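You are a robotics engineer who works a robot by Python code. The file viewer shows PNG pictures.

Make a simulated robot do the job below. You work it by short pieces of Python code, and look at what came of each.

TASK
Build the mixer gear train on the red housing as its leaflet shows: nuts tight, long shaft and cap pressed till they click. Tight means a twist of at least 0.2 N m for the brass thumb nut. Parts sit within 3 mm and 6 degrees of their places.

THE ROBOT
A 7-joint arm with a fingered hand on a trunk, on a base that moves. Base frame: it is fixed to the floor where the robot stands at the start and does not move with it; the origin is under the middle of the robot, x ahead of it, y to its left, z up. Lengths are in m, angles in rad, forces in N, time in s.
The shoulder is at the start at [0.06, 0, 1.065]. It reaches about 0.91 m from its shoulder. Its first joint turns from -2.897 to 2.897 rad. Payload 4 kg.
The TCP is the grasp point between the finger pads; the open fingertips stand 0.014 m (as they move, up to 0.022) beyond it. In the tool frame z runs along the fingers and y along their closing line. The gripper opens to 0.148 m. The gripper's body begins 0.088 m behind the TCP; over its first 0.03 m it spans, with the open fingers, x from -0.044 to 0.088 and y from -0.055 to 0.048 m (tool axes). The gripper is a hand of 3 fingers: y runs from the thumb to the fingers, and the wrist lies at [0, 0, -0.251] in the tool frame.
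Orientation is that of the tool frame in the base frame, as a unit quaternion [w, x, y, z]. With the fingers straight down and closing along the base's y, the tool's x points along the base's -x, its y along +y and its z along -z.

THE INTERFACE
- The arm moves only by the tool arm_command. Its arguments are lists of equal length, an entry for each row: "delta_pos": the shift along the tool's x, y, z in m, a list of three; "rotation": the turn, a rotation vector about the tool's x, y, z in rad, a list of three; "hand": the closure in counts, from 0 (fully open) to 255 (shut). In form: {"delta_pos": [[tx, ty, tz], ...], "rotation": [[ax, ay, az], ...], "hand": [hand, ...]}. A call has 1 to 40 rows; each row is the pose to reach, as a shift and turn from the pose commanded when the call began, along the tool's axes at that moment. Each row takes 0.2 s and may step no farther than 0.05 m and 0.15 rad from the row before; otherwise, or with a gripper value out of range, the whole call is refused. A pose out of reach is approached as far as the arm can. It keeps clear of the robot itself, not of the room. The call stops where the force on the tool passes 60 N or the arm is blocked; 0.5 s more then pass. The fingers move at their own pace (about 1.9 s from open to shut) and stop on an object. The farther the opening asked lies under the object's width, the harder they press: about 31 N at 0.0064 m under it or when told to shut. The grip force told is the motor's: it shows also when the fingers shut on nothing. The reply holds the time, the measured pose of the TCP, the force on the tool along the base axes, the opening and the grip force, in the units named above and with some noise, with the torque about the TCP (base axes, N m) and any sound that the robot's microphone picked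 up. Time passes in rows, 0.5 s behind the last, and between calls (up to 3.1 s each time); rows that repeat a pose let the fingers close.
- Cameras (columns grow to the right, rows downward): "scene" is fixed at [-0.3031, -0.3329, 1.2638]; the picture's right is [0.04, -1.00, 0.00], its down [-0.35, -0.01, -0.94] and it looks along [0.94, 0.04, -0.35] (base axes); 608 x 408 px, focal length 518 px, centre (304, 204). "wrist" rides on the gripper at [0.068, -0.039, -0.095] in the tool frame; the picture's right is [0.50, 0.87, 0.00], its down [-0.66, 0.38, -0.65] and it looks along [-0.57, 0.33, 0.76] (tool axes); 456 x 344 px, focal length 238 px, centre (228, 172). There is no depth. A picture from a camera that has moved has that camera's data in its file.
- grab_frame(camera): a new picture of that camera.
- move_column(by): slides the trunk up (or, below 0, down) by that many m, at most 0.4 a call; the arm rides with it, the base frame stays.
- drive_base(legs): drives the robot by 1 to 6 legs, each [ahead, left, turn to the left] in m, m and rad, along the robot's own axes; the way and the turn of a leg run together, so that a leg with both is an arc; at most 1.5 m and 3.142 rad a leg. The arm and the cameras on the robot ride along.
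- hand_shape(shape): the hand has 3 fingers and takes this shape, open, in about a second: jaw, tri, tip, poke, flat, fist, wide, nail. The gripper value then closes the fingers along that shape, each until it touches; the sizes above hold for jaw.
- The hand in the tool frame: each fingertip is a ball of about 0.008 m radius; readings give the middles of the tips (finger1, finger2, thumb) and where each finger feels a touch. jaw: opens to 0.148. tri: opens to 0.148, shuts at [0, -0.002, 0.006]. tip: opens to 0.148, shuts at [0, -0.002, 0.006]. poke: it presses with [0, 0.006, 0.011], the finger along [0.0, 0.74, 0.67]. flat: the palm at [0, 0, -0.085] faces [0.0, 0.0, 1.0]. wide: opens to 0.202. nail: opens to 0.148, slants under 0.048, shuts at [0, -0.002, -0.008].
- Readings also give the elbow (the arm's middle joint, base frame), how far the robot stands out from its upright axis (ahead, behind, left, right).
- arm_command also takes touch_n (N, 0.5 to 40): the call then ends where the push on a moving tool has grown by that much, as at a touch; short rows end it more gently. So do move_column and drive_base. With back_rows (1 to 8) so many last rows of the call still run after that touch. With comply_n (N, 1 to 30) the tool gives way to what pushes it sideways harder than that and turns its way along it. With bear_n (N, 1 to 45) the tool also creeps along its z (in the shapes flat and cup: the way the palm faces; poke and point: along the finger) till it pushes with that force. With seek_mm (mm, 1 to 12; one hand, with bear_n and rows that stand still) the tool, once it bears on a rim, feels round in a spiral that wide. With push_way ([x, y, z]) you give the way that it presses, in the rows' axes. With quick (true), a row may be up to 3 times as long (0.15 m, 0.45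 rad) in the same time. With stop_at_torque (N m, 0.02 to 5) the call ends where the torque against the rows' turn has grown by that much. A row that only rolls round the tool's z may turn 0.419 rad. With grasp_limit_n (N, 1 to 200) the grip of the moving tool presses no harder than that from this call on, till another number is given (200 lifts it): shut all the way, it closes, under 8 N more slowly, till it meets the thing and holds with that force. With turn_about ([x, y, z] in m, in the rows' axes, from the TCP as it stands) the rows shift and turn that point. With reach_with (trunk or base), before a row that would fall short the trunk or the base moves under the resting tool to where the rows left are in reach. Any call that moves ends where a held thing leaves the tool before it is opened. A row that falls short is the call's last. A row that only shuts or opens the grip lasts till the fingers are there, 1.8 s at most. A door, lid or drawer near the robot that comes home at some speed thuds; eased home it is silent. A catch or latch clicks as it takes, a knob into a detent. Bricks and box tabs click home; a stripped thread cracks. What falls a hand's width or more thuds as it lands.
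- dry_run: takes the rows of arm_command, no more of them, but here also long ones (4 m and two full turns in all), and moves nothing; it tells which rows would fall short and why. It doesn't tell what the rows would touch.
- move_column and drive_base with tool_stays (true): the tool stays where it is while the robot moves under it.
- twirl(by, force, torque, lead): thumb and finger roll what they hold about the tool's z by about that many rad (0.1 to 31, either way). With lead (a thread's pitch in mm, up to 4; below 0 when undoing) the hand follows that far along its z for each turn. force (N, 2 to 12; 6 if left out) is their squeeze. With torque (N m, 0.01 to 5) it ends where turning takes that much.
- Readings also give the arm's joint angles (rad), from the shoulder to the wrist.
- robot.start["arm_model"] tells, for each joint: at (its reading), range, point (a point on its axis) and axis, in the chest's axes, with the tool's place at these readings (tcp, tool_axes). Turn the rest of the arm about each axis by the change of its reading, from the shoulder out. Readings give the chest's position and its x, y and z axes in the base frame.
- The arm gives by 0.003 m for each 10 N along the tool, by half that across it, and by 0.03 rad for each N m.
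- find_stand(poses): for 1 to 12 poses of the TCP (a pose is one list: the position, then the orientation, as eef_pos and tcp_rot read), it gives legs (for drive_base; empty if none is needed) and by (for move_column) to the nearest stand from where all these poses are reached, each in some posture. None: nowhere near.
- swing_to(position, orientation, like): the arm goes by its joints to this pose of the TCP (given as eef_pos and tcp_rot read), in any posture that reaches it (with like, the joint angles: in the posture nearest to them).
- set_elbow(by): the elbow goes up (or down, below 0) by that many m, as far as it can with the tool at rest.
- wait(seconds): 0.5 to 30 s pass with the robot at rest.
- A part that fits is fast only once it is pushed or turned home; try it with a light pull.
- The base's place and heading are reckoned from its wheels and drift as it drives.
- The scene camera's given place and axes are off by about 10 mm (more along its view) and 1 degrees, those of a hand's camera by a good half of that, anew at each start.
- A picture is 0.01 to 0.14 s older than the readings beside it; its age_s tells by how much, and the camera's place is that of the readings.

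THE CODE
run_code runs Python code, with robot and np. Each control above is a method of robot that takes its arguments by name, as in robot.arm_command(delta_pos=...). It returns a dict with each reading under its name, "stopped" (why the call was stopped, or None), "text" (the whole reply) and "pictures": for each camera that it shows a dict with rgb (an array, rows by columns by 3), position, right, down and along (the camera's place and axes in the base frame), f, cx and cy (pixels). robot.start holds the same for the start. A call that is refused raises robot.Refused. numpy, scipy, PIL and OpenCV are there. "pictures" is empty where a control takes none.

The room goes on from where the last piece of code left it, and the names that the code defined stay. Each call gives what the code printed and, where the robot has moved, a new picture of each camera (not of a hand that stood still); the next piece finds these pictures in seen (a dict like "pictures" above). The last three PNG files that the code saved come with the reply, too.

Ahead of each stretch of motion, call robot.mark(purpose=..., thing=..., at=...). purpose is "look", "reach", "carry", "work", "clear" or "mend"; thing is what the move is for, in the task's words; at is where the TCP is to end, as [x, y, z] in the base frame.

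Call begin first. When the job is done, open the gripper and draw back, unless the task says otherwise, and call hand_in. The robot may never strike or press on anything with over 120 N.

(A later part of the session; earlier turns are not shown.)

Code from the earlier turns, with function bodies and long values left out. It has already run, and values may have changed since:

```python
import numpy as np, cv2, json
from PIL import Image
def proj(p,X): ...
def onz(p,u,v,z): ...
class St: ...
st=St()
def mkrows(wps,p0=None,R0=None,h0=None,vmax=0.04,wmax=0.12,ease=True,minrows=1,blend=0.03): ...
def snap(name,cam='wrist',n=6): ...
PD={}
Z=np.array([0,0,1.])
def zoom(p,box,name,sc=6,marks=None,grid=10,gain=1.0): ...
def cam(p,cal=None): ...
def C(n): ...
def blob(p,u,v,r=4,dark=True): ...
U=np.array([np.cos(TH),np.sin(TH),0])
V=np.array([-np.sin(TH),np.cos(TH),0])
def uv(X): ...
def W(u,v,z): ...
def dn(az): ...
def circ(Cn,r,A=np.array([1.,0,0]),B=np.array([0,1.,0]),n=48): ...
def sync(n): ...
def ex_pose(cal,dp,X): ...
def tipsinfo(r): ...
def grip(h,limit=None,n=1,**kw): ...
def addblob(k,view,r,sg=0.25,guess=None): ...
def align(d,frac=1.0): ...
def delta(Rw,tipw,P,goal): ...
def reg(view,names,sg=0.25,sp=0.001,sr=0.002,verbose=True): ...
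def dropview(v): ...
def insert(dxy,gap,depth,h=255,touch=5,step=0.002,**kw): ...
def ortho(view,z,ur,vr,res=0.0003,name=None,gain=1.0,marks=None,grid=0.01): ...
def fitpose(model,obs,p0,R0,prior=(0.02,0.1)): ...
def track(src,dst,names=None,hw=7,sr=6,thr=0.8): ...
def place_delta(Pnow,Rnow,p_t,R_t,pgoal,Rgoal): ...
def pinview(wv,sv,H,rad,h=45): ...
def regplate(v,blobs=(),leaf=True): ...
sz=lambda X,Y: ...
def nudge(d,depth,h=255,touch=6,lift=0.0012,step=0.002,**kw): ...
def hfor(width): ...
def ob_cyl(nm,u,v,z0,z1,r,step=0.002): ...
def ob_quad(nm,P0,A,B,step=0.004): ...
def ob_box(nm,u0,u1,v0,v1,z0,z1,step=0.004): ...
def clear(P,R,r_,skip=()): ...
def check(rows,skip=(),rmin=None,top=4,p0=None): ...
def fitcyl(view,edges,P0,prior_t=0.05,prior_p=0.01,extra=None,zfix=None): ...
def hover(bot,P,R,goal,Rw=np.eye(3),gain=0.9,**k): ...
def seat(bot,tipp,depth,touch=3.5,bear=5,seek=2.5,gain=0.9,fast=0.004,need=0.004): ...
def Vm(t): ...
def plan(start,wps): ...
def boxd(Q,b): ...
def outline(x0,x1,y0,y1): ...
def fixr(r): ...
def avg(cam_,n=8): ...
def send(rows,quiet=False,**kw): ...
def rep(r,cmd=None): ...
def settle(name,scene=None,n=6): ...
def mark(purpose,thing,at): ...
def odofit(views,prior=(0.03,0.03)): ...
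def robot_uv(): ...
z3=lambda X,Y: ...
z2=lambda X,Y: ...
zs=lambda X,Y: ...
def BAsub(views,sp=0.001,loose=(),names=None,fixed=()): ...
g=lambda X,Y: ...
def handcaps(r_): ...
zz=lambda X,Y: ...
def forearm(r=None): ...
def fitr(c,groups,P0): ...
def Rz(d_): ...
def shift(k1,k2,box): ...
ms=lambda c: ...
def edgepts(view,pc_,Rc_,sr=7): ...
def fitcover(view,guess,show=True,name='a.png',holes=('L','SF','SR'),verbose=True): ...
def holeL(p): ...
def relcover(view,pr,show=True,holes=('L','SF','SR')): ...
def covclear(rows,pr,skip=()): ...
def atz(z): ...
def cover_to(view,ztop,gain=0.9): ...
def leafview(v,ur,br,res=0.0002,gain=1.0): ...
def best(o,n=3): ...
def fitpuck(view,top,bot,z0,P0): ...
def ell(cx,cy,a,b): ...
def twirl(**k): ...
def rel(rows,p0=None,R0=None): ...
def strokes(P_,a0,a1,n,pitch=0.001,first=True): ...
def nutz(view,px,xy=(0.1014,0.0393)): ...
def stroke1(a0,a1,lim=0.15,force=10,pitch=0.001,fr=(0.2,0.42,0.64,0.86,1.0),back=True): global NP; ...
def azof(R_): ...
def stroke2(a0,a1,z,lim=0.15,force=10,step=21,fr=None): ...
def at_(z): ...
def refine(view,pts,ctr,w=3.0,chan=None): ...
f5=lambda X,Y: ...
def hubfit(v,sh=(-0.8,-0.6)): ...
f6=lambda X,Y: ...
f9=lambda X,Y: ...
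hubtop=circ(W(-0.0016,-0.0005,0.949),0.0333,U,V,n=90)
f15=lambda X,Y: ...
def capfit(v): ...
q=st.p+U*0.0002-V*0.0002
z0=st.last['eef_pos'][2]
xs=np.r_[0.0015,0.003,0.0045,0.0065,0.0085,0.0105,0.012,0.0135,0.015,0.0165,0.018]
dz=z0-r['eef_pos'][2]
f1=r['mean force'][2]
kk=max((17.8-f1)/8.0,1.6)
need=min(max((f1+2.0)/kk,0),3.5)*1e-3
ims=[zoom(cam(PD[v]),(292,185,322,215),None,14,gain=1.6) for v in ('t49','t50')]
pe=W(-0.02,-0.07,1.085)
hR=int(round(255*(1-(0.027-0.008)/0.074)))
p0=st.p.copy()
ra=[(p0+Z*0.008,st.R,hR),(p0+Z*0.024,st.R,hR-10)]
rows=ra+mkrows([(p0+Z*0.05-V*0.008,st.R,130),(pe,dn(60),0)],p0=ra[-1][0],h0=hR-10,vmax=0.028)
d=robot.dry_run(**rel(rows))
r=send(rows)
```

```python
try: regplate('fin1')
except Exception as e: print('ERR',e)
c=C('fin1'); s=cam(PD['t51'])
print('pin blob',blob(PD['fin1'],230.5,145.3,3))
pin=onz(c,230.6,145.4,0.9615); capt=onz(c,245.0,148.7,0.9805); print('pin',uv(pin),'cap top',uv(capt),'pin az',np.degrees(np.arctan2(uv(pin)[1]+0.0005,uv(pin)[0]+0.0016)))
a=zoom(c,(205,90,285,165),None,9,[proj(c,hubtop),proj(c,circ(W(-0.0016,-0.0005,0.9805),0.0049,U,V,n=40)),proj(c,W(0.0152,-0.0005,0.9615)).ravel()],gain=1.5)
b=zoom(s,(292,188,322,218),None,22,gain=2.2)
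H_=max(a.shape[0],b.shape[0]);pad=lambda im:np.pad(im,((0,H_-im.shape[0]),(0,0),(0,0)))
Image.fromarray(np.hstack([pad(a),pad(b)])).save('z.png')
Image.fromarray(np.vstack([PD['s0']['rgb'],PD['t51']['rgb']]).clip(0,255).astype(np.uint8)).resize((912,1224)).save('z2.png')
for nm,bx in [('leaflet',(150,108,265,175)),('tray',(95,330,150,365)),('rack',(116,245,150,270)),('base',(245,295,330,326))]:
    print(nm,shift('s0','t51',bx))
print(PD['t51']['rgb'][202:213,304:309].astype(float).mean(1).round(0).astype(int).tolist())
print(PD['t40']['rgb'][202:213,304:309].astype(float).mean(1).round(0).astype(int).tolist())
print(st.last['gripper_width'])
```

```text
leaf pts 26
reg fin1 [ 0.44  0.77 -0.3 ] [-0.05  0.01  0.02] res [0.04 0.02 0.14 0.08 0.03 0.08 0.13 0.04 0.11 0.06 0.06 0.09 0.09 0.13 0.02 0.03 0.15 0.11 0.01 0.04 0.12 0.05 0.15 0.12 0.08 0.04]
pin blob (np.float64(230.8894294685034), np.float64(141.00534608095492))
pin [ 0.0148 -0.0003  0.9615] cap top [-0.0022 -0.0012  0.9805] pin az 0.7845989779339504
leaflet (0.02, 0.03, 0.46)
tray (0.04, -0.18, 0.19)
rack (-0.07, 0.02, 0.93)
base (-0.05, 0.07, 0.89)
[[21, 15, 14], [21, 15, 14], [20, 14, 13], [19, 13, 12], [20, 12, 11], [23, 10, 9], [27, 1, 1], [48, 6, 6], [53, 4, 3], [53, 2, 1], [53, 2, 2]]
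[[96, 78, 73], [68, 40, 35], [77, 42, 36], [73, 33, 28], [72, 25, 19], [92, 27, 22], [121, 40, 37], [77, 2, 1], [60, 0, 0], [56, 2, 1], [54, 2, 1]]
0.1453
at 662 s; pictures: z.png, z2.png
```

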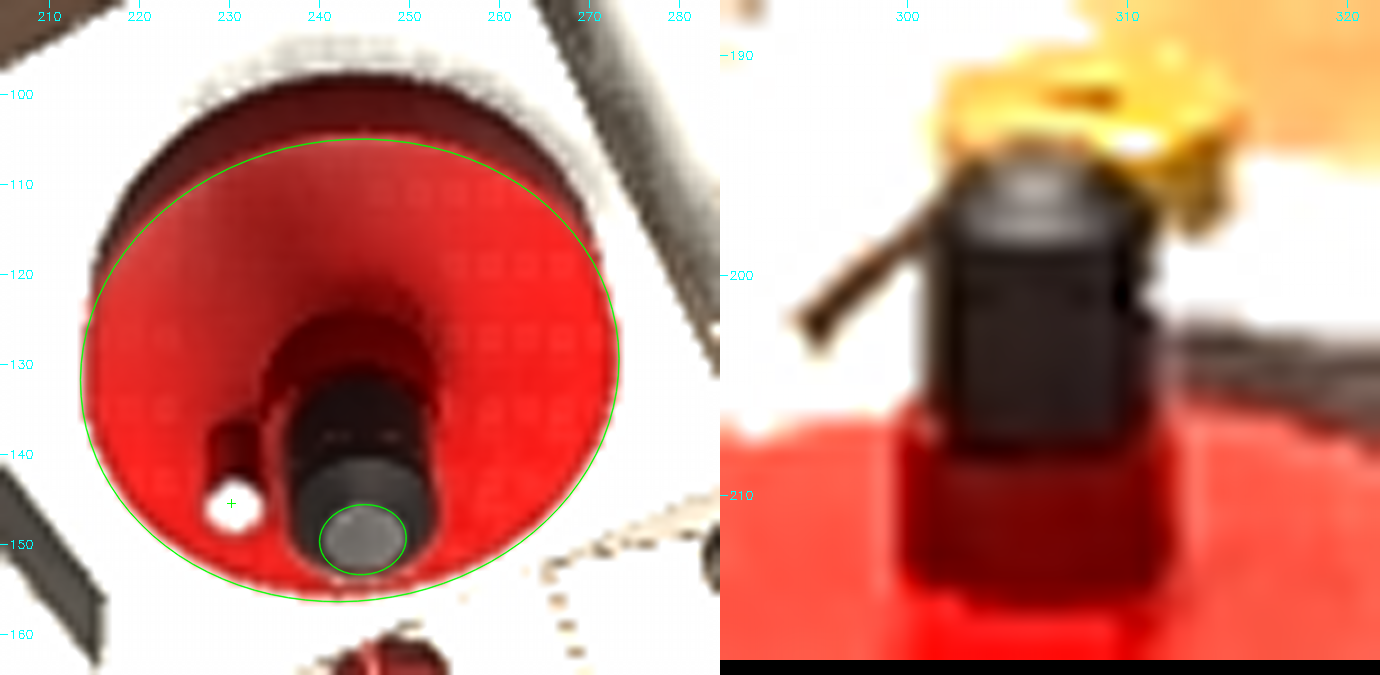

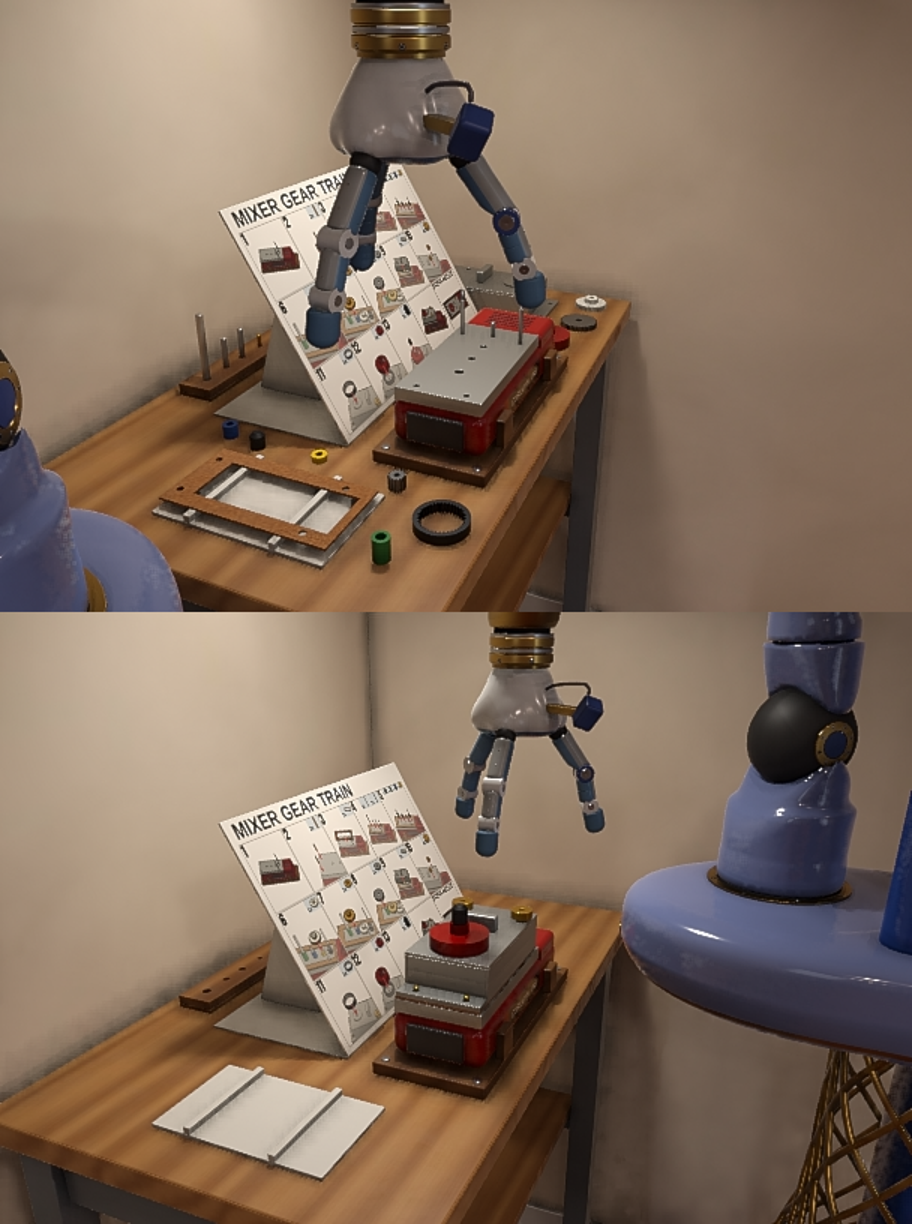

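Request:
hand_in()

```text
Handed in.
```

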